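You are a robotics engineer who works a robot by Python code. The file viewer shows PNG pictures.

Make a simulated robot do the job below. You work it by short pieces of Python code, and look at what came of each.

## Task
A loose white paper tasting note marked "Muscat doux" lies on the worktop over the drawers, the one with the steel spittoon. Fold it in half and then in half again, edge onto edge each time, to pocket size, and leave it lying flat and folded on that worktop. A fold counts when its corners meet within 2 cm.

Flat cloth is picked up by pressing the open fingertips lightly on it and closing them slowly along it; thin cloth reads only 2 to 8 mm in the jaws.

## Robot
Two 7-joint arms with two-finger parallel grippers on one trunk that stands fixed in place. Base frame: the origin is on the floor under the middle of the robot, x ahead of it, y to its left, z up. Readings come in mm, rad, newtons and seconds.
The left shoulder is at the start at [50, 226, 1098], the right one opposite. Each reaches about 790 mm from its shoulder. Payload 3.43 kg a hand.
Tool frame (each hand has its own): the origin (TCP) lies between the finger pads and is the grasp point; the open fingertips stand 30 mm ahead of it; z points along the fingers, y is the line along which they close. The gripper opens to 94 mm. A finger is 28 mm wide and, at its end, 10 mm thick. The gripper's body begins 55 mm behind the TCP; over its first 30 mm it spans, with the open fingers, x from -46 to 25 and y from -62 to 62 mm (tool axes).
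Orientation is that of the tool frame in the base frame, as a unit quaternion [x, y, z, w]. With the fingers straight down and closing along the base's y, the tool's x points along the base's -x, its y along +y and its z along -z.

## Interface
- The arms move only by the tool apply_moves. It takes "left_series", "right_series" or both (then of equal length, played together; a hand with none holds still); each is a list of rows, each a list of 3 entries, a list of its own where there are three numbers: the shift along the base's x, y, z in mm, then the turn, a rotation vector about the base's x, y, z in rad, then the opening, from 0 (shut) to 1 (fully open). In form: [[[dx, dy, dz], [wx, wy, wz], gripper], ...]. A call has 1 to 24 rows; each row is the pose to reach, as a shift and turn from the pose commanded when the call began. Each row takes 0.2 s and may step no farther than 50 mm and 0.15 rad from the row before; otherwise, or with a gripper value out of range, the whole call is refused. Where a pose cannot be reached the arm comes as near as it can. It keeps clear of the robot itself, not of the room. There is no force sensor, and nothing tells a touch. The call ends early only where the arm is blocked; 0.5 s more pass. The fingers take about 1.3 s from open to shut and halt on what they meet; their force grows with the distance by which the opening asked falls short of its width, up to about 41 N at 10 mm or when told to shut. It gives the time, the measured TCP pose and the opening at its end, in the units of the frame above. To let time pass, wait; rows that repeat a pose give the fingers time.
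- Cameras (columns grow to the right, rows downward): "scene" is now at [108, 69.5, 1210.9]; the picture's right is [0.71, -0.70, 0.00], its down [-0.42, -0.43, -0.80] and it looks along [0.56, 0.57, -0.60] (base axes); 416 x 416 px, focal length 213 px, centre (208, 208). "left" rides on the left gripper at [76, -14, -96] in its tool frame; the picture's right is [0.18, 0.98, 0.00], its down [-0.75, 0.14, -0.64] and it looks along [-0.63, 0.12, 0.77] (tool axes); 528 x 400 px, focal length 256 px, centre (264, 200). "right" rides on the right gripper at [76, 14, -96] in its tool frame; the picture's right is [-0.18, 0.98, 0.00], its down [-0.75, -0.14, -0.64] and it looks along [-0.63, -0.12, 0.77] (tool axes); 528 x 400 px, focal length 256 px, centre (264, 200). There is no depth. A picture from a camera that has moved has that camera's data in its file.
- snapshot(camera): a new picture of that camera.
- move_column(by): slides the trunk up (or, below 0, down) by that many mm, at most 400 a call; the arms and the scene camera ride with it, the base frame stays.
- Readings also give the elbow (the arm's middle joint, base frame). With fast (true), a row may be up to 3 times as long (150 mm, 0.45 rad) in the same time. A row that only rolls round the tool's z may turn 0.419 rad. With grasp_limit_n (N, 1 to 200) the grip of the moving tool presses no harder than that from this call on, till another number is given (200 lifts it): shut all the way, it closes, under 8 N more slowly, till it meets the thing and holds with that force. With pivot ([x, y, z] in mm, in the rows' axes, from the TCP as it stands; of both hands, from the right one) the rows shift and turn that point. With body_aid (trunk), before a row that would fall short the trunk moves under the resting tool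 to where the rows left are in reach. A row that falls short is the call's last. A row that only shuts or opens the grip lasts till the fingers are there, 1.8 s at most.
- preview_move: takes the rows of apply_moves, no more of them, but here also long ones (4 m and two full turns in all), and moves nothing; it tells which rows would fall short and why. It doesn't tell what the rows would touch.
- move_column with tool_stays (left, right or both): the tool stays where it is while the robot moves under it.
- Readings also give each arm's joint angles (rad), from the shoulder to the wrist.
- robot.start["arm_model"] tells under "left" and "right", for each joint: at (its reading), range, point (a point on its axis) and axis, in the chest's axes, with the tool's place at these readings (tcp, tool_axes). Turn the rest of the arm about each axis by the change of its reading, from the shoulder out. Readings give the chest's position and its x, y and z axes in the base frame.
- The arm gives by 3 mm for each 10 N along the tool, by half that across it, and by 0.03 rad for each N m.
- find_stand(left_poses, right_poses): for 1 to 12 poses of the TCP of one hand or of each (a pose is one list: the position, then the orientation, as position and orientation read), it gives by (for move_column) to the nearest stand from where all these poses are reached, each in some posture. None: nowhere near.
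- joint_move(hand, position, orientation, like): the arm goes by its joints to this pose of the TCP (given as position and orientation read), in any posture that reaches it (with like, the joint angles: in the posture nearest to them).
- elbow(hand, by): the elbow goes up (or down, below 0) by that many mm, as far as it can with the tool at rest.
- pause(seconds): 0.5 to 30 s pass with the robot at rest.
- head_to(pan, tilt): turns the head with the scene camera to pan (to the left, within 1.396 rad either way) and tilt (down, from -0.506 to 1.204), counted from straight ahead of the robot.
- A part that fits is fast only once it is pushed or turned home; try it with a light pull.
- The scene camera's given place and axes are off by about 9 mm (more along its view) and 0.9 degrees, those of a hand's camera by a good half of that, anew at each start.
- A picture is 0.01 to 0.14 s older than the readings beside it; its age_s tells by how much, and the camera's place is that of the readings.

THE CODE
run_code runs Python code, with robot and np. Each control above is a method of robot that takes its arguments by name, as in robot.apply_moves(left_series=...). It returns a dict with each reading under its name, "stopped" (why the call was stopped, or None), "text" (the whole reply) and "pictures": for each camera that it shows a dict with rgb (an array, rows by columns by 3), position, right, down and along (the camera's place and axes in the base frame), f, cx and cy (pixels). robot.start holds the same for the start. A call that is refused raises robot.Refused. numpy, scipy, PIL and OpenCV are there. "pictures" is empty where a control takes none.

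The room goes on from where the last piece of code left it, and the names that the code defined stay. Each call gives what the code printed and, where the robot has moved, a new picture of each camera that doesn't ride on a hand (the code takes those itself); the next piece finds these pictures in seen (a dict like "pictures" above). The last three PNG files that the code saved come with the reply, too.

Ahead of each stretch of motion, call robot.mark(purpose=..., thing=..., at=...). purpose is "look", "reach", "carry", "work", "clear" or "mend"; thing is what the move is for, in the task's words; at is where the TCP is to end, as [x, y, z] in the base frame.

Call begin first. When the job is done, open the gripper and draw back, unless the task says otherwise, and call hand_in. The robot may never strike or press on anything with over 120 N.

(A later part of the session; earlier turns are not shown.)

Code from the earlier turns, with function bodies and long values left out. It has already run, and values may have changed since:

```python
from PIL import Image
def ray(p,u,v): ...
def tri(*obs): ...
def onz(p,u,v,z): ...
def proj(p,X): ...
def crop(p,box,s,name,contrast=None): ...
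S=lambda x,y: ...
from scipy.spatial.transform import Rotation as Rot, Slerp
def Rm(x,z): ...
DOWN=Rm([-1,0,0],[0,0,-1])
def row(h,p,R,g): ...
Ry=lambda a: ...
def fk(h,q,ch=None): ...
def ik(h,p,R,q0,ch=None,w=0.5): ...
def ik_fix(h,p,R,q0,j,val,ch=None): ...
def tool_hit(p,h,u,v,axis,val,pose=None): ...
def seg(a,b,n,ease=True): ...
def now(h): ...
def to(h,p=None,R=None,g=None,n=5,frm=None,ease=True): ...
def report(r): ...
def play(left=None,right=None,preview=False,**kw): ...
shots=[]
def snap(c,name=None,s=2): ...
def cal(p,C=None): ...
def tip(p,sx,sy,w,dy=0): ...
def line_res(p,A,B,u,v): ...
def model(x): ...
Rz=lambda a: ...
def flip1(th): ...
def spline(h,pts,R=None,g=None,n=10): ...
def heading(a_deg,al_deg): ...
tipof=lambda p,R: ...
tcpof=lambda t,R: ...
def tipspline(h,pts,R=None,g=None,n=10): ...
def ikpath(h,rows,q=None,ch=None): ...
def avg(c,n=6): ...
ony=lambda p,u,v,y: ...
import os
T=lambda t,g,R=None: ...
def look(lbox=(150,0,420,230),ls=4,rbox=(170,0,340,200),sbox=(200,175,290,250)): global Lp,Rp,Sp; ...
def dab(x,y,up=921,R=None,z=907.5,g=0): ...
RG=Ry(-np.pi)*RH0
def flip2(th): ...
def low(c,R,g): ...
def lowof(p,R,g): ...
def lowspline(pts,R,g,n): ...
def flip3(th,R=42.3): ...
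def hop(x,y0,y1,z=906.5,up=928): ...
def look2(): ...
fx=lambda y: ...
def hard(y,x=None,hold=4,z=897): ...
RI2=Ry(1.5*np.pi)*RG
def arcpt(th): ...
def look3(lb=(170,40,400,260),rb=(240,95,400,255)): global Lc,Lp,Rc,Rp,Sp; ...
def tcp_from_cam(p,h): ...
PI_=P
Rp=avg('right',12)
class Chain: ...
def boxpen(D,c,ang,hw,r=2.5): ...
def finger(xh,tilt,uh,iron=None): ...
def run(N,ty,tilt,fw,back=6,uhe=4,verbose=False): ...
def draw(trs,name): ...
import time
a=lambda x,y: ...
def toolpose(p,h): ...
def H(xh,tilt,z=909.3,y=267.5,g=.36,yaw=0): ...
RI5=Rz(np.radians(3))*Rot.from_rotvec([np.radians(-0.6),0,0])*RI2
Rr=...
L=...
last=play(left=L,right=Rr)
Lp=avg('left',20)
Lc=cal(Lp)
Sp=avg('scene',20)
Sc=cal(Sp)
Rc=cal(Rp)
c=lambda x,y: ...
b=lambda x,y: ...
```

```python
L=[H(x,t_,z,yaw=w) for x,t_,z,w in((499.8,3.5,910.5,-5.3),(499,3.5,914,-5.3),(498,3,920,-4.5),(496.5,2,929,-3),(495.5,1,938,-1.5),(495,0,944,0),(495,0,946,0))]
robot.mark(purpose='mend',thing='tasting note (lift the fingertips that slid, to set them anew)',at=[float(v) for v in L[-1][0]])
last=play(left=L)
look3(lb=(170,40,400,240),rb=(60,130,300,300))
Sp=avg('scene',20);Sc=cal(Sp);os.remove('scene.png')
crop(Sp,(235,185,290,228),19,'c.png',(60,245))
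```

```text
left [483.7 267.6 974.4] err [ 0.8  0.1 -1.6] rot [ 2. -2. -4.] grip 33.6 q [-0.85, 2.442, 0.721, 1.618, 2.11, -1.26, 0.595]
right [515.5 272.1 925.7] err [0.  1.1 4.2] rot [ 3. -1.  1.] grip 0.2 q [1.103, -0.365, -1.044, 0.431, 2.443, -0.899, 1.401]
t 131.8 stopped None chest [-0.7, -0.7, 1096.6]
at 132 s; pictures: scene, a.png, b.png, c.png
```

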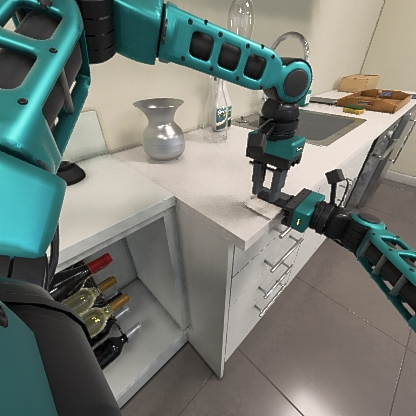

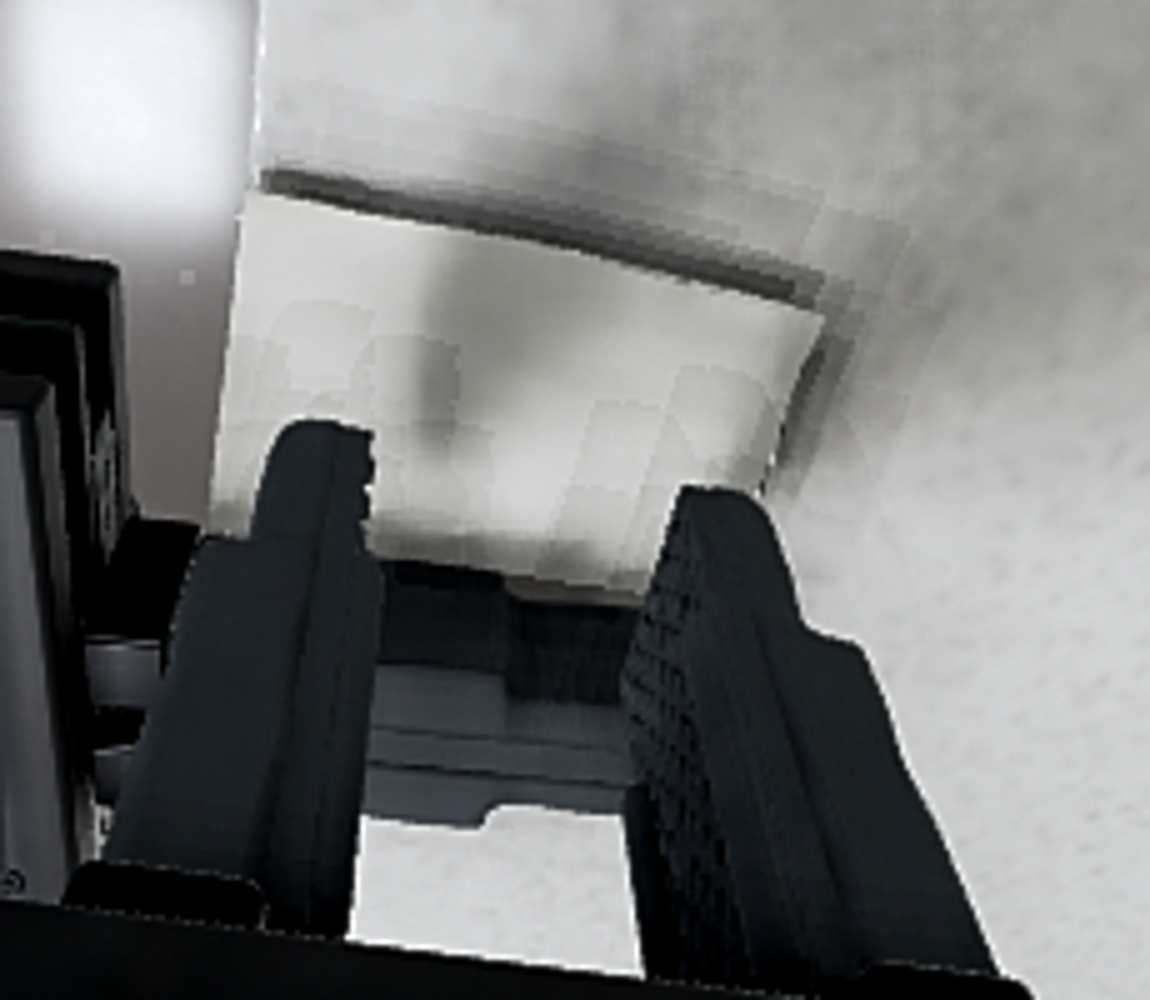

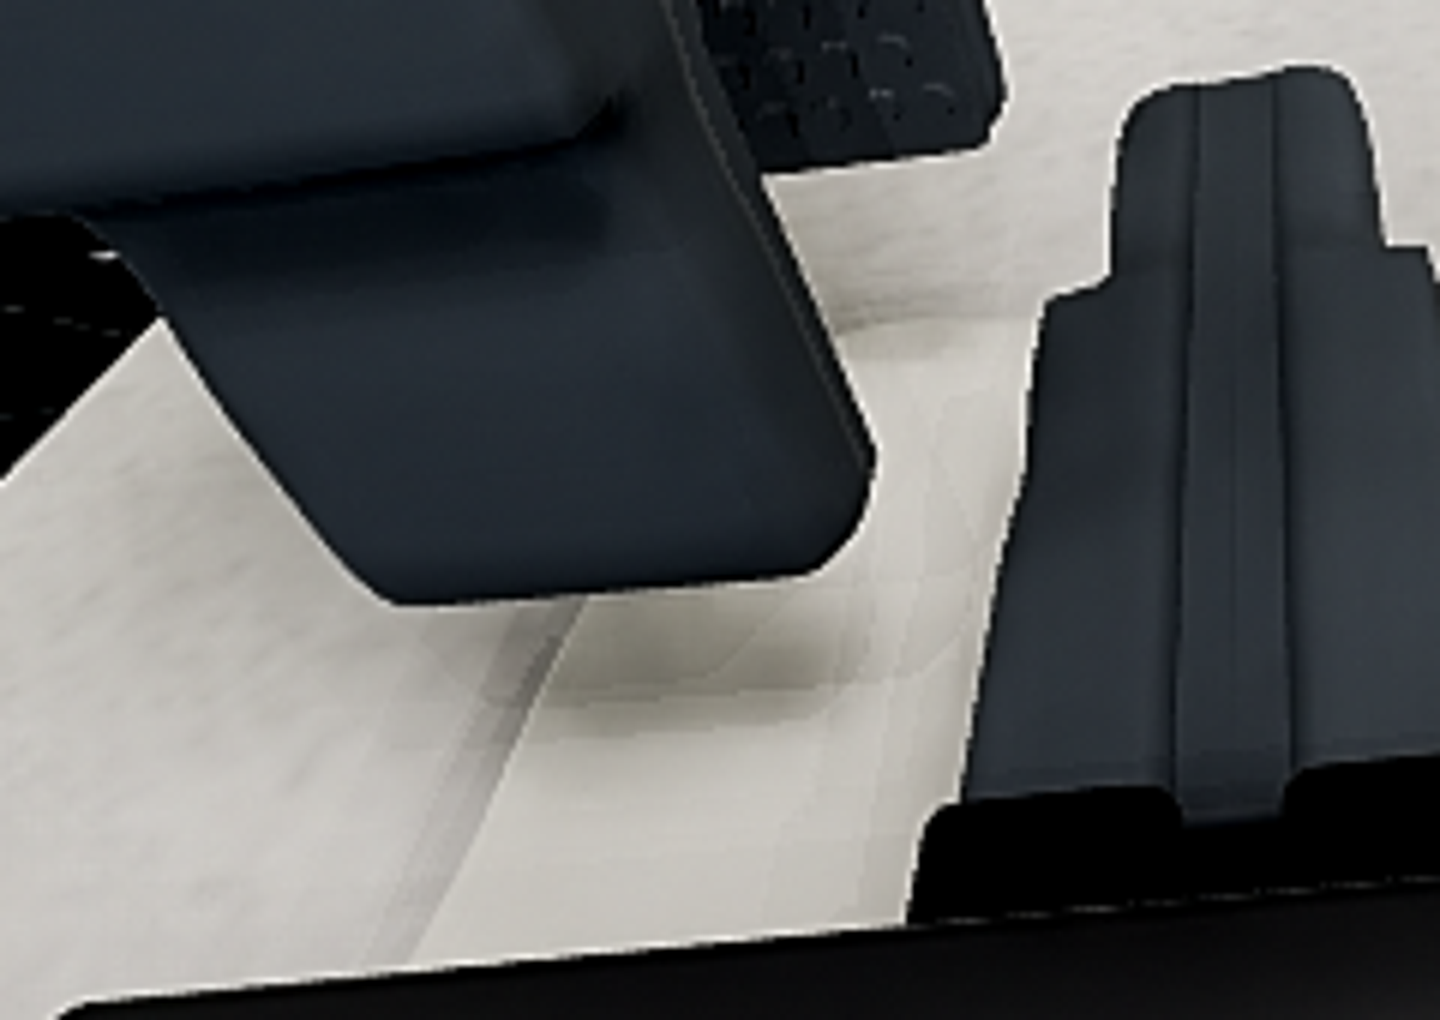

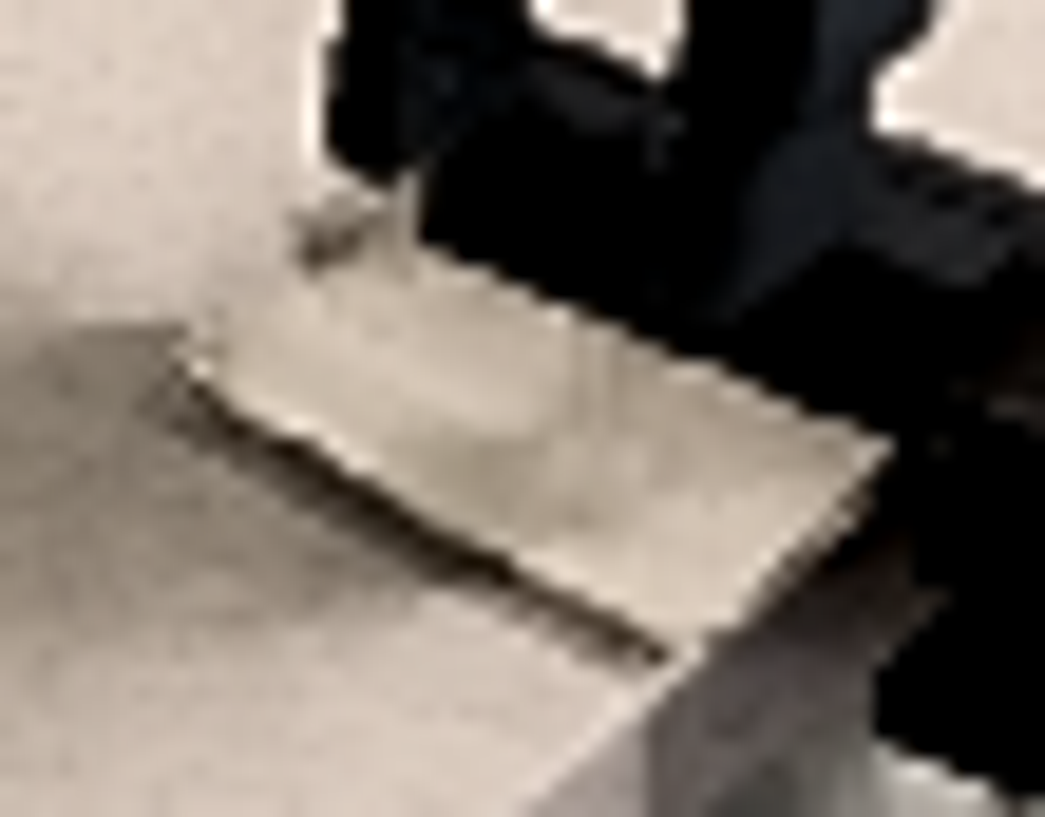

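```python
a=lambda x,y:(170+x/5,40+y/5);c=lambda x,y:(235+x/19,185+y/19);b=lambda x,y:(60+x/6,130+y/6)
print('spine far',tri((Lc,*a(825,318)),(Sc,*c(185,358))))
print('spine front',tri((Lc,*a(245,190)),(Sc,*c(690,655))))
print('top front',[ony(Sc,*c(890,445),Y).round(1) for Y in(228,230,232)],tri((Lc,*a(208,535)),(Sc,*c(890,445))))
for z in (912,916,920): print(z,onz(Lc,*a(400,559),z).round(1),onz(Lc,*a(600,587),z).round(1),onz(Sc,*c(560,305),z).round(1),onz(Rc,*b(1030,318),z).round(1))
print('iron',onz(Lc,*a(580,603),912))
```

```text
spine far (array([456.79, 304.06, 917.86]), [0.8, 0.8])
spine front (array([455.72, 231.34, 913.15]), [0.4, 0.4])
top front [array([489.1, 228. , 926.7]), array([493.8, 230. , 923.1]), array([498.6, 232. , 919.5])] (array([497.95, 230.97, 920.74]), [0.8, 0.8])
912 [502.7 257.4 912. ] [502.3 287.7 912. ] [506.3 281.2 912. ] [489.5 306.3 912. ]
916 [500.5 257.2 916. ] [500.1 286.7 916. ] [501.  278.4 916. ] [491.4 300.7 916. ]
920 [498.2 257.  920. ] [497.8 285.8 920. ] [495.7 275.5 920. ] [493.4 295.1 920. ]
iron [505.54 285.34 912.  ]
at 132 s; pictures: none, as the robot has not moved
```

```python
Rr=[PI_(515.5,926,RI5,271),PI_(516.5,932,RI5,271),PI_(518,939,RI5,270)]+seg((np.array([518,270,939.]),RI5,0),(np.array([520,215,946.]),RI2,0),4)+seg((np.array([520,215,946.]),RI2,0),(np.array([455,188,946.]),RI2,0),5)
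L=to('left',(503,267.5,1003),DOWN,.36,n=8)
robot.mark(purpose='clear',thing='tasting note',at=[455,188,946])
last=play(left=L,right=Rr)
Lp=avg('left',16);Rp=avg('right',16);Sp=avg('scene',16);Lc,Rc,Sc=cal(Lp),cal(Rp),cal(Sp)
for f in('left.png','right.png','scene.png'): os.remove(f)
crop(Lp,(205,30,335,150),8,'a.png',(110,240));crop(Rp,(260,100,390,200),8,'b.png',(100,245));crop(Sp,(235,185,290,228),19,'c.png',(100,245))
```

```text
left [ 504.4  267.3 1001.5] err [ 1.4 -0.2 -1.5] rot [ 2.  0. -4.] grip 33.6 q [-0.855, 2.491, 0.756, 1.494, 2.159, -1.333, 0.536]
right [456.9 188.5 946.5] err [1.9 0.5 0.5] rot [-6.  0. -2.] grip 0.2 q [0.979, 0.157, -1.229, 1.375, 2.351, -0.489, 1.763]
t 134.5 stopped None chest [-0.3, -0.3, 1097.2]
at 134 s; pictures: scene, a.png, b.png, c.png
```

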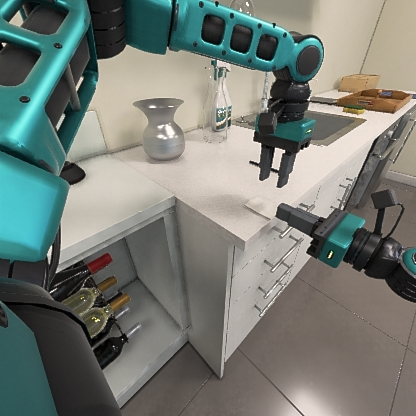

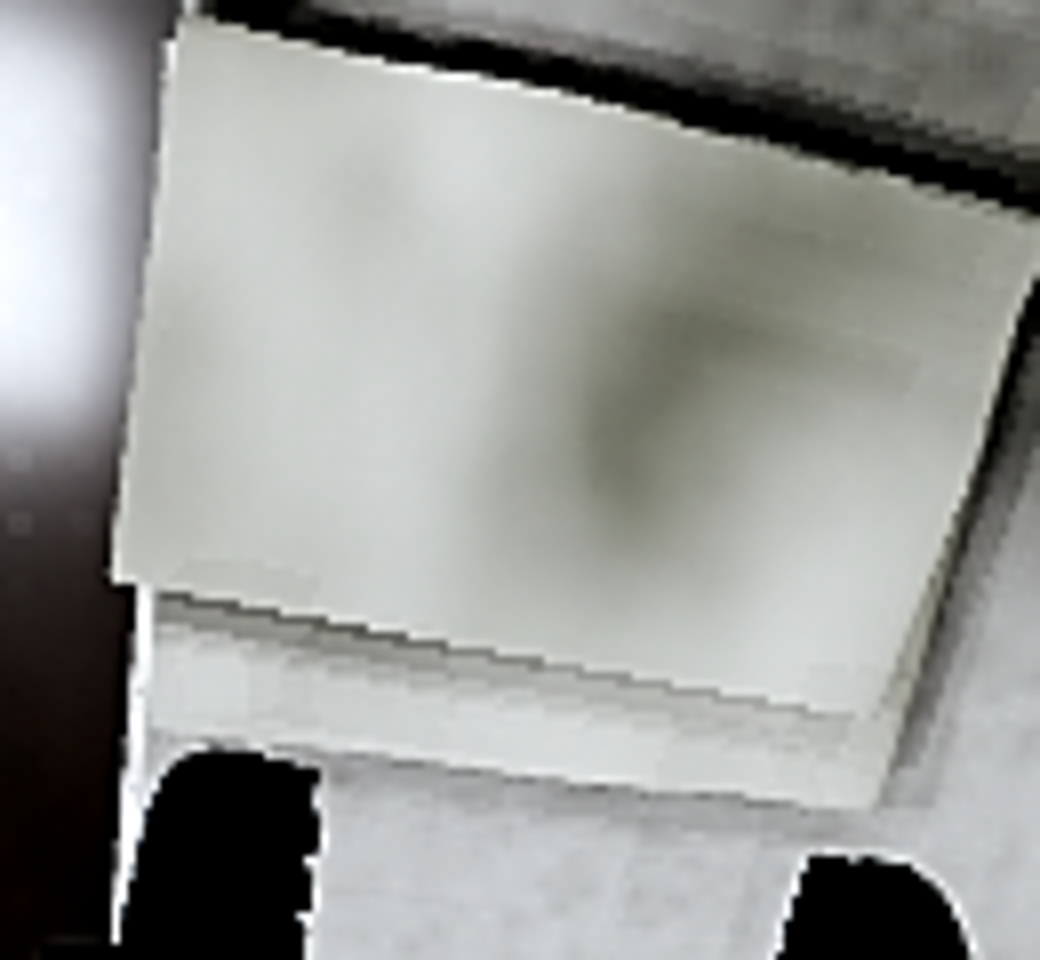

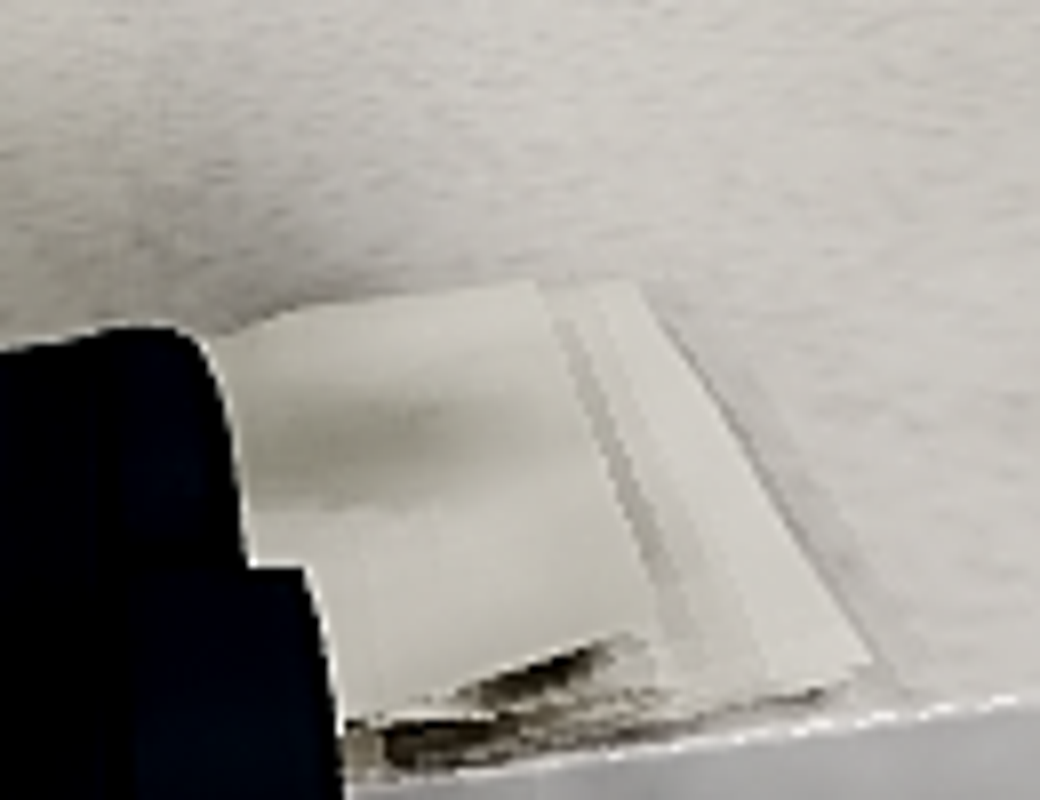

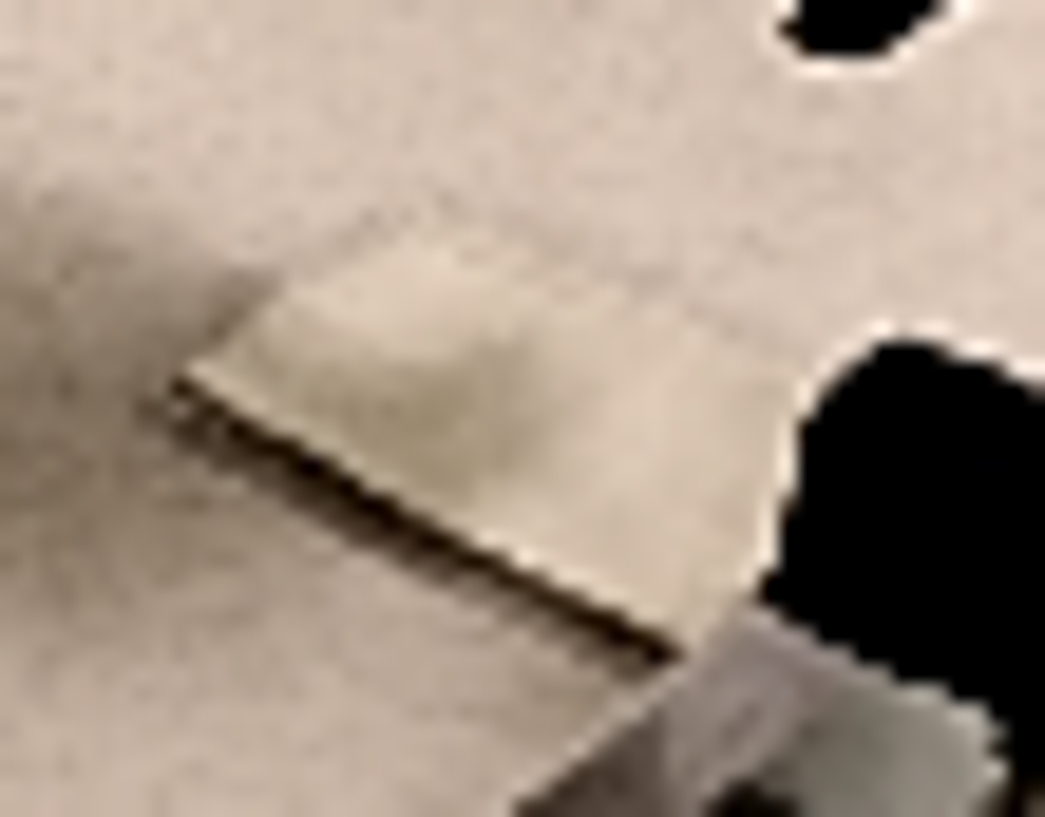

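```python
a=lambda x,y:(205+x/8,30+y/8); b=lambda x,y:(260+x/8,100+y/8)
Rq=avg('right',40);Lq=avg('left',40)
for f in('left.png','right.png'): os.remove(f)
crop(Rq,(300,165,380,202),14,'b.png',(150,230));crop(Lq,(213,92,253,132),24,'a.png',(170,240))
tf=tri((Lc,*a(112,580)),(Rc,*b(655,625)));print('top front',tf)
print('top far',tri((Lc,*a(870,720)),(Rc,*b(532,281))))
print('bottom far',tri((Lc,*a(872,808)),(Rc,*b(637,284))))
print('inner bottom front',tri((Lc,*a(142,728)),(Rc,*b(872,662))))
```

```text
top front (array([498.72, 230.17, 919.48]), [1.0, 1.0])
top far (array([502.18, 303.76, 912.6 ]), [1.2, 1.2])
bottom far (array([513.88, 308.34, 907.53]), [1.9, 1.9])
inner bottom front (array([516.73, 233.13, 910.14]), [1.4, 1.4])
at 134 s; pictures: b.png, a.png
```

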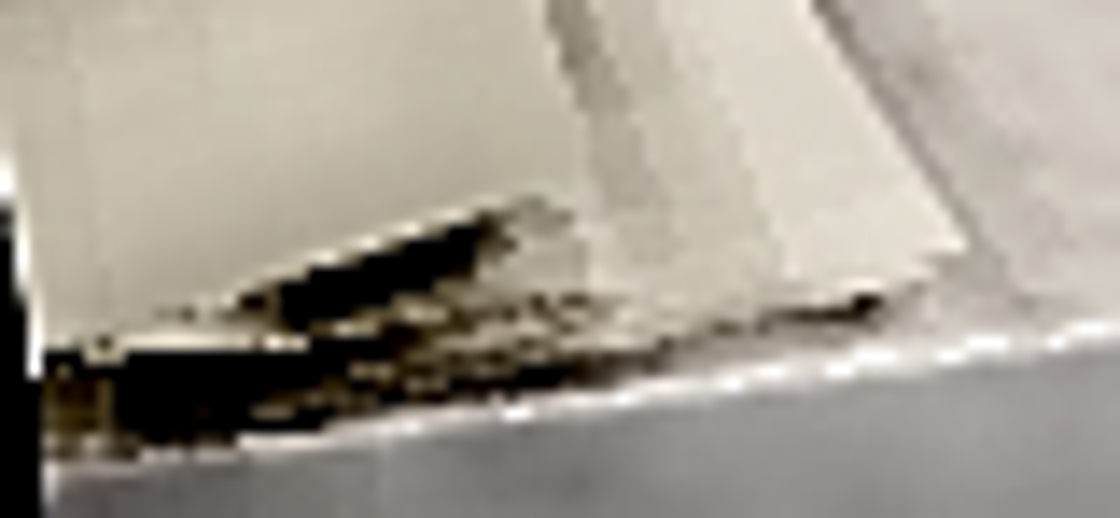

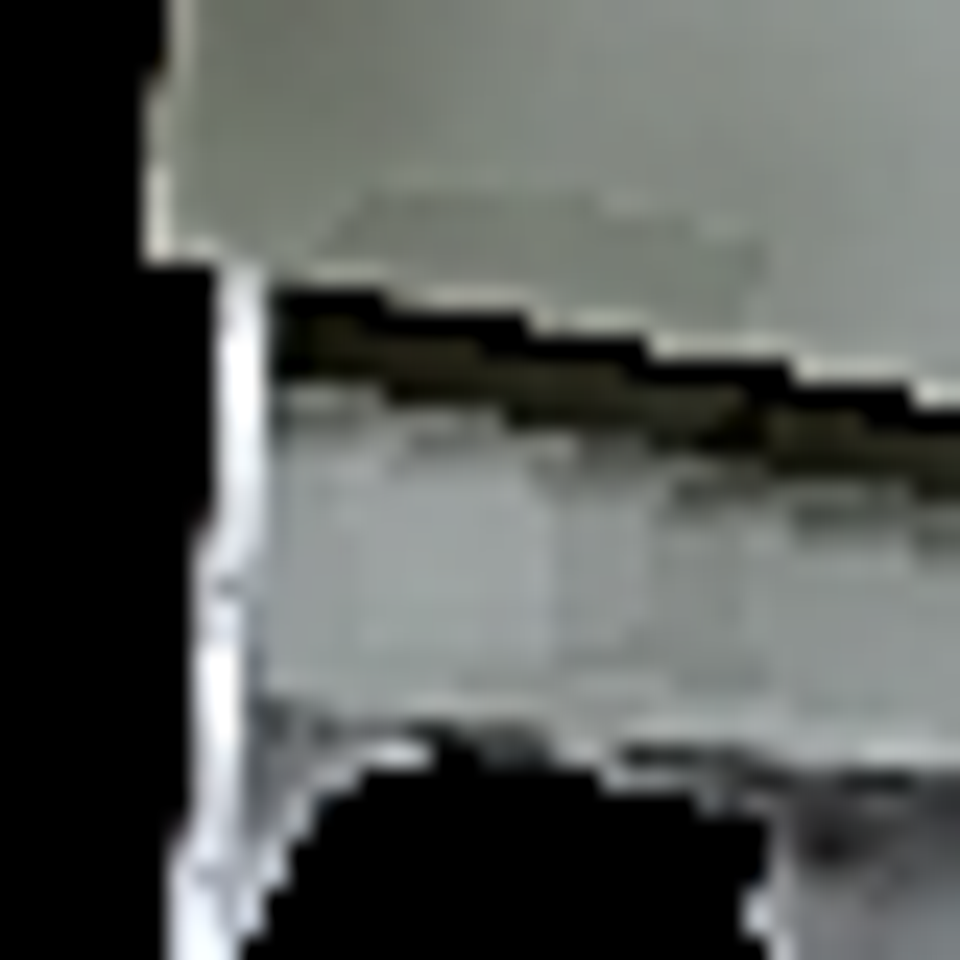

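```python
def finger2(xc,hw,r,uh,xu,iron=None,stick=None):
    def ext(s,X):
        W=3*X[...,1,1]**2;D=s.dense(X)
        if xc is not None: p_=s.at(X,uh);W=W+(p_[...,0]-xu)**2+p_[...,1]**2+boxpen(D,(xc,0),0,hw,r)
        if iron is not None: W=W+boxpen(D,(iron[0],iron[1]),0,13)
        if stick is not None:
            i,x_,f_=stick;d_=X[...,i,0]-x_;W=W+f_*np.sqrt(d_*d_+0.3)
        return W
    return ext
def run2(N,ty,hw,r,back,drag,tC,nB):
    s=Chain(N,ty);kB=nB;s.t0[kB-1]=np.pi-s.ty;s.t0[kB-2]=np.radians(ty-9)
    uc=kB+10.8/s.l;i=int(uc);w=uc-i;s.t0[i-1]=np.radians(tC)*(1-w);s.t0[i]=np.radians(tC)*w
    s.phi[kB:]=0.02;free=lambda s,X:0*X[...,0,0];tr=[s.step(free)]
    s.phi[:kB]=np.pi;s.phi[kB:]=0.01;s.phi[kB]=.1;s.phi[kB-1]-=.2
    off=2*kB*s.l-106;uh=106-r-1;F=[]
    for o in np.linspace(off,back,16):
        X=s.step(finger2(-o-hw,hw,r,uh,-o-r-1));F.append(2*(-o-r-1-s.at(X,uh)[0]))
        if abs(o-(off-7))<off/30: mid=X
    tr+=[mid,X];top=int(np.argmax(X[:,1]));x0=X[top,0];z0=X[top,1];xi=-back-2*hw-13.5-max(drag,0)
    for z in np.linspace(z0,0.3,10):
        f=(z0-z)/z0;X=s.step(finger2(-back-hw if z>2.5 else None,hw,r,uh,-back-r-1,(max(xi,x0-8)+drag*f if False else xi+drag*f,z),(top,x0+drag*f,0.15) if z>2.5 else None))
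    tr.append(X);tr.append(s.step(free));return tr,np.degrees(s.t0).round(0),max(F)
trs=[];t=time.time()
for N,nB in((12,7),(16,9),(20,11),(24,14),(30,17)):
    for hw,r in((14.5,2.5),(10,5)):
        for back in(1,):
            for drag in(0,4):
                tr,t0_,F=run2(N,33,hw,r,back,drag,0,nB);X=tr[-1];print(N,hw,back,drag,'F',round(F,2),'end',(X[-1]-X[0]).round(1),'H',X[:,1].max().round(1),t0_[N//2-4:N//2+5])
                if drag==4: trs.append((f'{N} {hw}',tr))
draw(trs,'a.png');print(time.time()-t)
```

```text
12 14.5 1 0 F 0.12 end [-0.2 -0. ] H 5.5 [  0.   0.  29. 144.  38. -22.   0.   0.   0.]
12 14.5 1 4 F 0.12 end [-0.3 -0. ] H 5.2 [  0.   0.  29. 144.  38. -32.   0.   0.   0.]
12 10 1 0 F 0.1 end [1.5 0.5] H 7.0 [  0.   0.  51. 144.  21. -38.   0.   0.   0.]
12 10 1 4 F 0.1 end [-0.3 -0. ] H 5.2 [   0.    0.  144.   38.  144. -147.    0.    0.    0.]
16 14.5 1 0 F 0.13 end [-0.3 -0. ] H 4.1 [  0.   0.  34. 143.  40. -40.   0.   0.   0.]
16 14.5 1 4 F 0.13 end [-0.3 -0. ] H 4.0 [   0.    0.  143.   40.  146. -146.    0.    0.    0.]
16 10 1 0 F 0.11 end [ 0.9 -0. ] H 4.6 [   0.   27.  143.   27.  147. -145.    0.    0.    0.]
16 10 1 4 F 0.11 end [ 1.1 -0. ] H 4.5 [   0.   28.  144.   24.  147. -145.    0.    0.    0.]
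20 14.5 1 0 F 0.14 end [-0.3 -0. ] H 3.3 [   0.    0.  142.   40.  147. -146.    0.    0.    0.]
20 14.5 1 4 F 0.14 end [ 0.3 -0. ] H 3.8 [   0.    0.  143.   24.  147. -144.    0.    0.    0.]
20 10 1 0 F 0.06 end [ 0.8 -0. ] H 3.8 [   0.   29.  142.   24.  147. -144.  -12.    0.    0.]
20 10 1 4 F 0.06 end [-0.3  8.8] H 8.8 [   0.   32.  142.   24.  147. -144.  -30.    0.    0.]
24 14.5 1 0 F 0.18 end [-0.5 -0. ] H 4.0 [   0.    0.  142.   21.   24.  142. -143.    0.    0.]
24 14.5 1 4 F 0.18 end [-0.5 -0. ] H 4.0 [   0.    0.  142.   21.   24.  142. -143.    0.    0.]
24 10 1 0 F 0.07 end [-0.4 -0. ] H 5.3 [   0.  142.   28.    0.   24.  147.    0. -145.    0.]
24 10 1 4 F 0.07 end [-0.2 -0. ] H 7.2 [   0.  143.    0.    0.   24.  147.    0. -145.    0.]
30 14.5 1 0 F 0.14 end [-1.  11.1] H 11.1 [   0.   45.  141.    0.   24.  147. -141.  -45.    0.]
30 14.5 1 4 F 0.14 end [-0.4 -0. ] H 4.4 [   0.  140.   31.    0.   24.  147.    0. -145.    0.]
30 10 1 0 F 0.07 end [-0.2 -0. ] H 6.2 [   0.  141.    0.    0.   24.  147.    0. -145.    0.]
30 10 1 4 F 0.07 end [-2.1 12.6] H 12.6 [   3.  141.    0.    0.   24.  147.    0. -143.  -35.]
33.54429650306702
at 134 s; pictures: a.png
```

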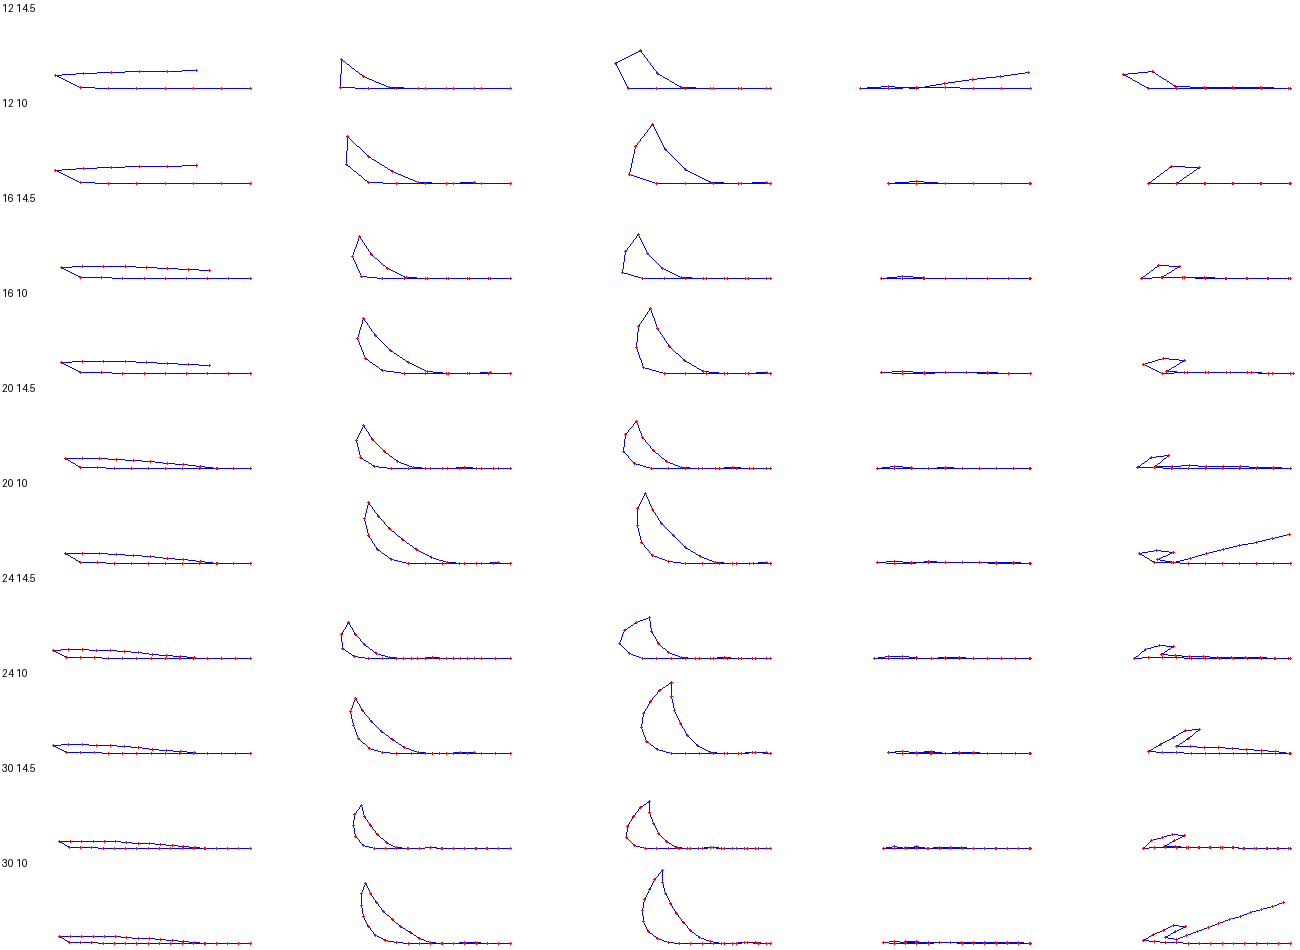

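```python
def ext3(xt,uh,xu,xw=None,iron=None,stick=None):
    def ext(s,X):
        D=s.dense(X);W=3*X[...,1,1]**2
        if xt is not None: p_=s.at(X,uh);W=W+(p_[...,0]-xu)**2+p_[...,1]**2+boxpen(D,(xt+14.5,0),0,14.5)
        if xw is not None: W=W+1.5*(np.minimum(X[...,0]-xw,0)**2).sum(-1)
        if iron is not None: W=W+boxpen(D,(iron[0],iron[1]),0,11)
        if stick is not None:
            i,x_,f_=stick;d_=X[...,i,0]-x_;W=W+f_*np.sqrt(d_*d_+0.3)
        return W
    return ext
def run3(N,ty,nB,L,S,drag,zun,tA=24):
    s=Chain(N,ty);kB=N-nB;s.t0[kB-1]=np.pi-s.ty;s.t0[kB]=np.radians(tA)
    s.phi[kB:]=0.02;s.phi[kB]=.4;free=lambda s,X:0*X[...,0,0];tr=[s.step(free)]
    xs=-kB*s.l;uh=kB*s.l+L+10;s.phi[:kB]=np.pi;s.phi[kB:]=0.01;s.phi[kB]=.2;F=[]
    for d in np.linspace(0,S,12):
        X=s.step(ext3(xs+L-d,uh,xs+L+10-d,xs));F.append(2*(s.at(X,uh)[0]-(xs+L+10-d)))
    tr.append(X);top=int(np.argmax(X[:,1]));x0,z0=X[top];xt=xs+L-S;xi=min(xt-12,x0-3)
    for z in np.linspace(z0,0.3,12):
        f=min(1,1.3*(z0-z)/z0);lock=z>zun
        X=s.step(ext3(xt if lock else None,uh,xt+10,None,(xi-drag*f,z),(top,x0-drag*f,0.25) if lock else None))
        if lock: mid=X
    tr+=[mid,X,s.step(free)];return tr,np.degrees(s.t0).round(0),max(F)
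trs=[];t=time.time()
for L,S,drag,zun in((25,12,9,4),(30,10,9,4),(30,13,11,4),(35,10,11,4),(35,13,13,4)):
    for N,nB in((12,7),(14,8),(16,9),(20,11),(24,14),(30,17)):
        tr,t0_,F=run3(N,33,nB,L,S,drag,zun);X=tr[-1];print((L,S,drag),N,'F',round(F,2),'end',(X[-1]-X[0]).round(1),'H',X[:,1].max().round(1),t0_[N//2-3:N//2+6])
        if (L,S)==(30,13): trs.append((f'{N}',tr))
draw(trs,'a.png');print(time.time()-t)
```

```text
(25, 12, 9) 12 F 0.24 end [ 7.5 -0. ] H 8.7 [-39. 108. 119.   0.  -7.   0.   0.   0.]
(25, 12, 9) 14 F 0.29 end [ 5.9 -0. ] H 7.5 [-26.  99. 117.   0. -16.   0.   0.   0.   0.]
(25, 12, 9) 16 F 0.15 end [-0.2 -0. ] H 4.7 [  0.  35. 143.  39.   0. -18.   0.   0.   0.]
(25, 12, 9) 20 F 0.14 end [-0.3  0. ] H 6.7 [  0.  61. 110.  67.   0.   0.  -0.   0.   0.]
(25, 12, 9) 24 F 0.14 end [ 7.4 -0. ] H 5.6 [ 46. 142.  22.  58.   0.   0. -10.   0.   0.]
(25, 12, 9) 30 F 0.09 end [ 3.3 -0. ] H 7.9 [83. 24. 87. 60.  0.  0.  0.  0.  0.]
(30, 10, 9) 12 F 0.13 end [12.1 -0. ] H 6.6 [  0. 133.  95. -44.   0.   0.   0.   0.]
(30, 10, 9) 14 F 0.14 end [ 6.3 -0. ] H 7.7 [-96. 111. 119.  42.   0. -11.   0.   0.   0.]
(30, 10, 9) 16 F 0.08 end [ 0.1 -0. ] H 4.3 [-24.  40. 144.  34.   0.   0.   0.   0.   0.]
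(30, 10, 9) 20 F 0.12 end [-0.1  0. ] H 4.8 [  0.  41. 143.  12.  31.   0.   0.  -3.   0.]
(30, 10, 9) 24 F 0.11 end [ 8.6 -0. ] H 3.9 [ 43. 142.  28.  28.   0.   0.   0.   0.   0.]
(30, 10, 9) 30 F 0.09 end [ 0.9 -0. ] H 3.2 [ 40.  24. 141.  15.   4.   0.   0.   0.   0.]
(30, 13, 11) 12 F 0.24 end [ 7.1 -0. ] H 8.5 [-43. 103. 119.   0. -11.   0.   0.   0.]
(30, 13, 11) 14 F 0.13 end [-0.1 -0. ] H 5.2 [ -8.  37. 144.  36.   0. -19.   0.   0.   0.]
(30, 13, 11) 16 F 0.08 end [ 1.2 -0. ] H 7.9 [  0.  73. 114.  56.   0.   0.   0.   0.   0.]
(30, 13, 11) 20 F 0.12 end [-0.9  0. ] H 5.6 [  0.  44. 144.  26.  44.   0.   0.  -5.   0.]
(30, 13, 11) 24 F 0.11 end [ 6.6 -0. ] H 6.7 [ 57. 111.  54.  53.   0.   0.   0.   0.   0.]
(30, 13, 11) 30 F 0.09 end [ 0. -0.] H 4.2 [ 37.  24. 141.  29.  34.   0.   0.   0.   0.]
(35, 10, 11) 12 F 0.12 end [11.8 -0. ] H 9.8 [  0. 143.  41. -55.  75. -20.   0.   0.]
(35, 10, 11) 14 F 0.09 end [ 6.7 -0. ] H 8.4 [-62. 121. 110.  35.   0.   0.   0.   0.   0.]
(35, 10, 11) 16 F 0.12 end [ 0.4 -0. ] H 4.5 [-18.  45. 143.  29.   0.   0.   0.   0.   0.]
(35, 10, 11) 20 F 0.09 end [ 0.3 -0. ] H 3.8 [  0.  41. 143.  22.  14.   0.   0.   0.   0.]
(35, 10, 11) 24 F 0.07 end [ 8.9 -0. ] H 3.4 [ 38. 141.  38.   0.   0.   0.   0.   0.   0.]
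(35, 10, 11) 30 F 0.07 end [ 1.1 -0. ] H 3.8 [ 39.  24. 141.  12.   0.   0.   0.   0.   0.]
(35, 13, 13) 12 F 0.12 end [6.3 1.5] H 9.9 [-78. 108. 112.  45.   0. -14.   0.   0.]
(35, 13, 13) 14 F 0.09 end [ 1.5 -0. ] H 8.8 [  0.  71. 115.  52.   0.   0.   0.   0.   0.]
(35, 13, 13) 16 F 0.12 end [ 1.7 -0. ] H 8.7 [  0.  77. 100.  56.   0.   0.   0.   0.   0.]
(35, 13, 13) 20 F 0.09 end [-0.3  0. ] H 5.4 [  0.  50. 142.  23.  39.   0.   0.   0.   0.]
(35, 13, 13) 24 F 0.07 end [ 0.5 -0. ] H 4.4 [ 40.  24. 143.  12.  26.   0.   0.   0.  -2.]
(35, 13, 13) 30 F 0.07 end [ 0.7 -0. ] H 4.3 [ 41.  24. 140.  39.   0.   0.   0.   0.   0.]
45.661012172698975
at 134 s; pictures: a.png
```

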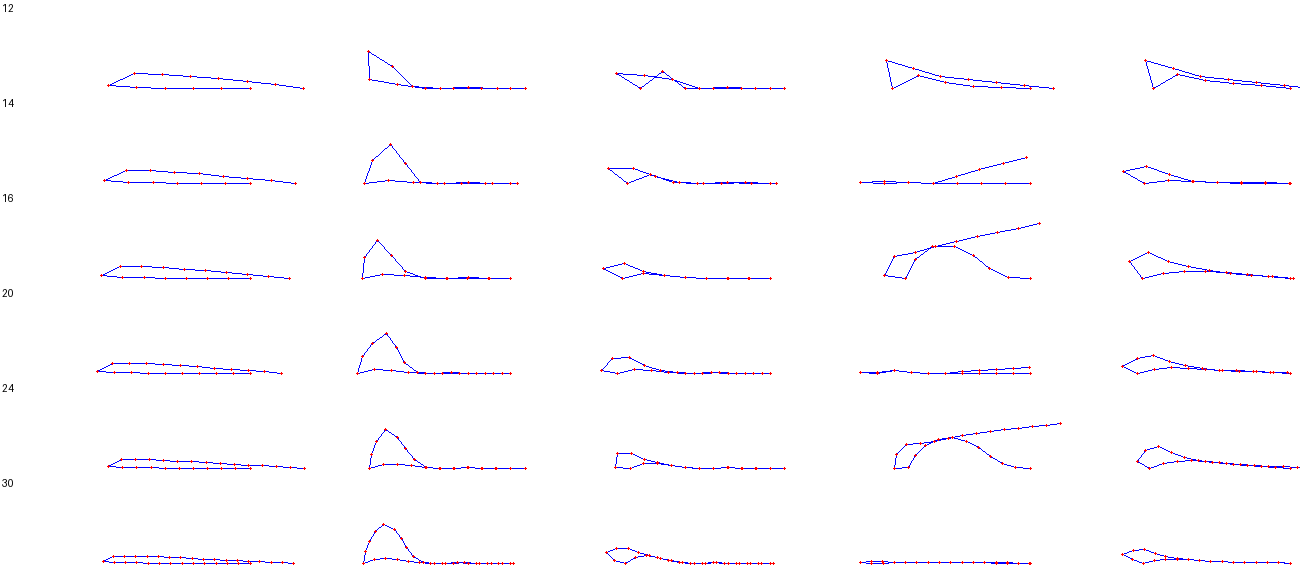

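```python
A=lambda x,y,z,th,g:(np.array([x,y,z],float),Ry(th)*RG,g)
play(right=[A(470,170,925,3.9,.3),A(480,197,911.5,np.pi,.42),A(480,197,911.5,np.pi,0),A(475,197,958,np.pi,0),A(465,197,958,4.7,0),A(455,197,958,2*np.pi,0),A(450,197,912,2*np.pi,0),A(450,160,912,2*np.pi,.4)],preview=True)
play(right=[A(470,170,925,3.9,.3),A(480,197,911.5,np.pi,.42),A(480,197,958,np.pi,0),A(480,197,958,4.7,0),A(480,197,958,2*np.pi,0),A(480,197,912,2*np.pi,0),A(480,160,912,2*np.pi,.4)],preview=True)
play(left=[T((480,283,909.5),0,DOWN),T((480,263,909.5),0,DOWN),T((460,300,1000),.36,DOWN),T((425,248,909.5),.36,DOWN),T((425,268,909.5),.36,DOWN)],preview=True)
```

```text
every row is in reach
every row is in reach
every row is in reach
at 134 s; pictures: scene
```

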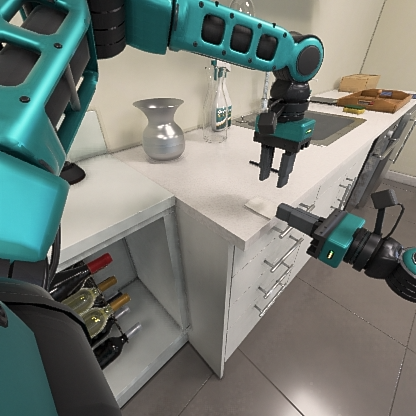

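```python
Rr=to('right',(482,166,918),Ry(np.pi)*RG,.42,n=15)
L=tipspline('left',[(490,277,955),(481,283,935)],DOWN,0,12)
robot.mark(purpose='mend',thing='tasting note (turn it over, as its top half lies 16 mm short)',at=[482,166,918])
last=play(left=L,right=Rr)
Lp=avg('left',6);Rp=avg('right',20);Sp=avg('scene',4);Lc,Rc,Sc=cal(Lp),cal(Rp),cal(Sp)
for f in('left.png','right.png','scene.png'): os.remove(f)
print([proj(Rc,X).round() for X in((456,231,912),(516,231,912),(456,304,915))])
im=Image.fromarray(np.clip((Rp['rgb'][30:210,215:305]-60)/190*255,0,255).astype(np.uint8)).rotate(90,expand=True);im.resize((im.width*7,im.height*7),Image.BICUBIC).save('b.png')
```

```text
left [480.9 283.7 964.8] err [-0.1  0.7 -0.2] rot [ 2.  0. -4.] grip 0.0 q [-0.852, 2.405, 0.696, 1.634, 2.086, -1.244, 0.576]
right [481.1 165.1 918.6] err [-0.9 -0.9  0.6] rot [ 1. -3.  0.] grip 40.0 q [0.778, 0.065, -0.899, 1.244, 2.037, -0.77, 0.218]
t 139.0 stopped None chest [-0.4, -0.3, 1097.3]
[array([252.,  99.]), array([268., 179.]), array([259.,  68.])]
at 139 s; pictures: scene, b.png
```

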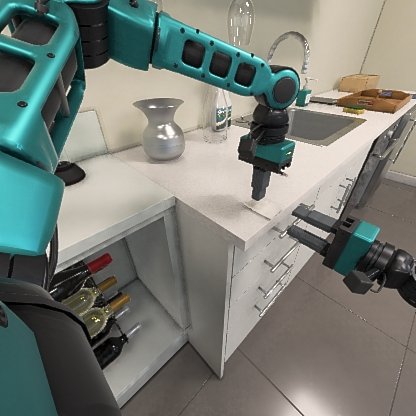

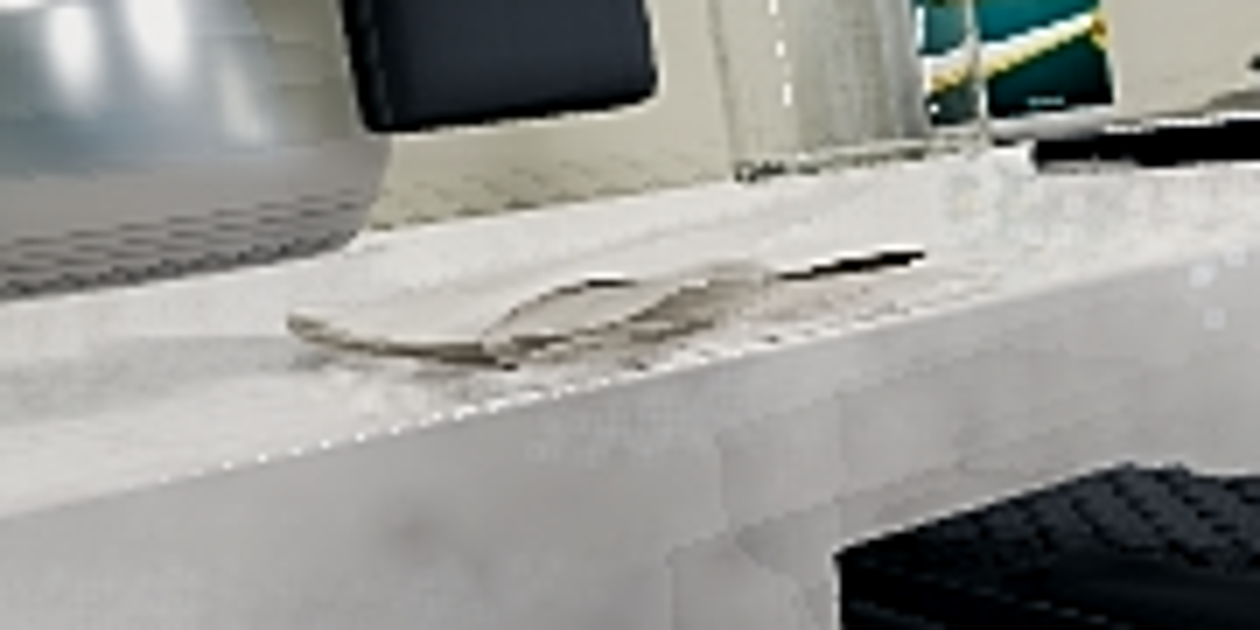

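```python
Rq=avg('right',60);os.remove('right.png')
im=Image.fromarray(np.clip((Rq['rgb'][66:146,244:274]-110)/135*255,0,255).astype(np.uint8)).rotate(90,expand=True);im.resize((im.width*17,im.height*17),Image.LANCZOS).save('b.png')
d=lambda x,y:(305-y/7,30+x/7)
for nm,p_ in dict(sp_top=(483,345),sp_bot=(505,365),apex=(590,282),m=(700,270),topc=(925,255),inb=(985,268)).items(): print(nm,ony(Rc,*d(*p_),231).round(1))
```

```text
sp_top [456.5 231.  914. ]
sp_bot [458.  231.  911.9]
apex [466.7 231.  917.7]
m [477.2 231.  917. ]
topc [501.5 231.  914.5]
inb [508.4 231.  911.9]
at 139 s; pictures: b.png
```

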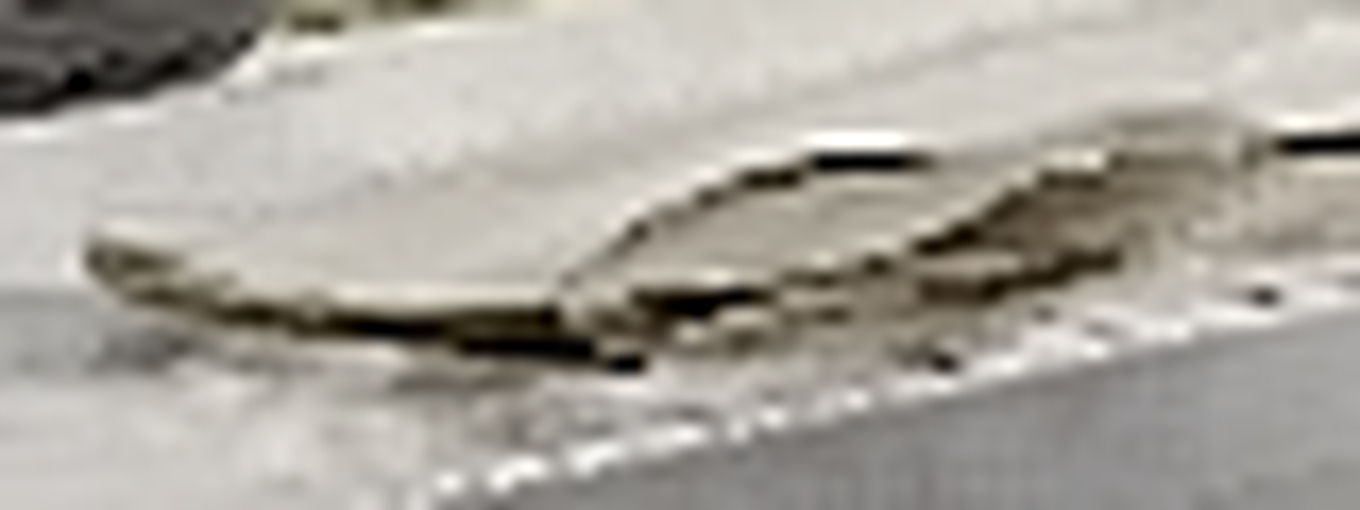

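```python
for x,y in((230,464),(480,405),(700,352),(880,310),(1100,262)): print('edge',ony(Rc,*d(x,y),230.5).round(1))
im=Image.fromarray(np.clip((Rq['rgb'][120:190,246:280]-165)/80*255,0,255).astype(np.uint8)).rotate(90,expand=True);im.resize((im.width*18,im.height*18),Image.BICUBIC).save('b.png')
Rold=cal([p for p in shots if p['cam']=='right' and abs(p['position'][2]-1021)<6][-1]);Lold=cal([p for p in shots if p['cam']=='left' and p['position'][2]>1090][-1])
print(Rold['position'],Lold['position'],Rc['position'])
a=lambda x,y:(205+x/8,30+y/8); b=lambda x,y:(260+x/8,100+y/8)
print(tri((Rc,*d(925,255)),(Lold,*a(112,580))),tri((Rc,*d(925,255)),(Rold,*b(655,625))))
for X in((499,230,922),(499,230,918),(501,231,914),(516,232,913),(515,232,911)):
    u,v=proj(Rc,X);print(X,'in b.png',round((v-120)*18),round((280-u)*18))
print('edge in old right',[ony(Rold,*b(x,y),230.5).round(1) for x,y in((400,785),(700,745),(950,708))])
print('edge in old left',[onz(Lold,*a(x,y),909.5).round(1) for x,y in((135,620),(120,900))])
```

```text
edge [435.5 230.5 908.5]
edge [455.2 230.5 909. ]
edge [475.7 230.5 909.5]
edge [495.1 230.5 909.9]
edge [523.  230.5 910.1]
[ 467.61   96.37 1021.09] [ 428.38  247.88 1106.38] [406.39  72.87 928.51]
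(array([499.99, 229.44, 914.45]), [0.5, 0.5]) (array([502.26, 235.13, 914.83]), [1.6, 1.6])
(499, 230, 922) in b.png 689 25
(499, 230, 918) in b.png 705 126
(501, 231, 914) in b.png 750 219
(516, 232, 913) in b.png 1046 184
(515, 232, 911) in b.png 1033 235
edge in old right [array([478.7, 230.5, 906.5]), array([503.6, 230.5, 906.5]), array([523.8, 230.5, 906.9])]
edge in old left [array([504.8, 231.6, 909.5]), array([534.7, 232.3, 909.5])]
at 139 s; pictures: b.png
```

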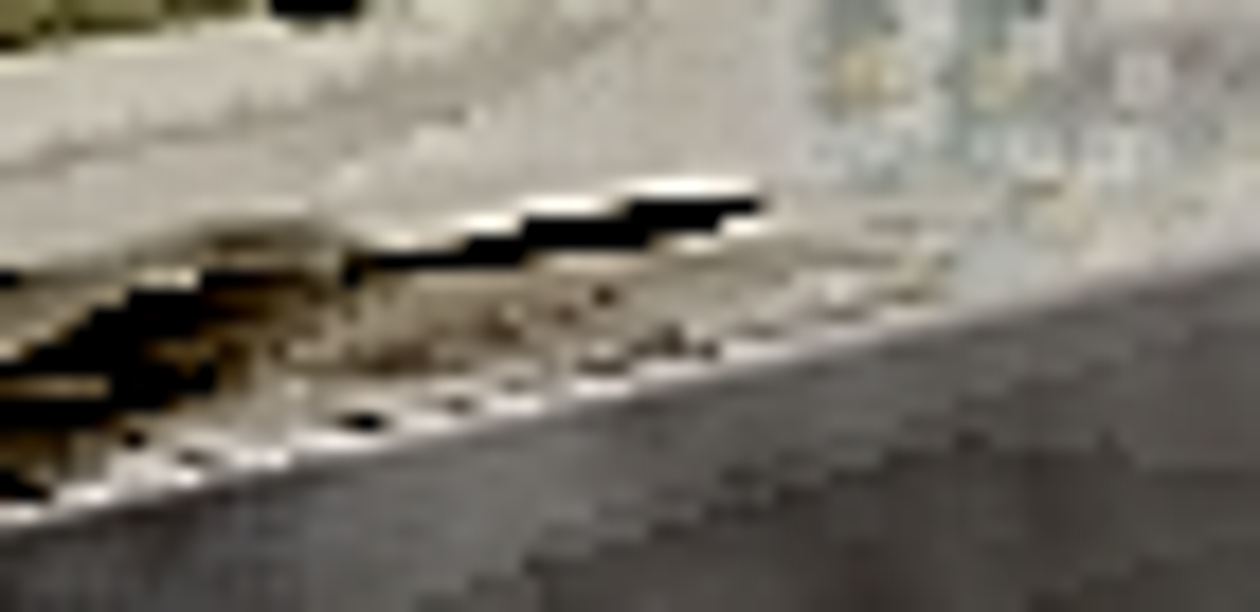

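```python
Lp=avg('left',20);Sp=avg('scene',20);Lc,Sc=cal(Lp),cal(Sp)
for f in('left.png','scene.png'): os.remove(f)
print([proj(Lc,X).round() for X in((456,231,912),(516,231,912),(456,304,915),(514,305,911))])
crop(Lp,(185,75,365,205),6,'a.png',(100,240));crop(Sp,(235,185,290,228),19,'c.png',(100,245))
im=Image.fromarray(np.clip((Rq['rgb'][100:200,230:285]-185)/55*255,0,255).astype(np.uint8)).rotate(90,expand=True);im.resize((im.width*12,im.height*12),Image.BICUBIC).save('b.png')
```

```text
[array([189.,  82.]), array([190., 169.]), array([312., 106.]), array([290., 180.])]
at 139 s; pictures: a.png, c.png, b.png
```

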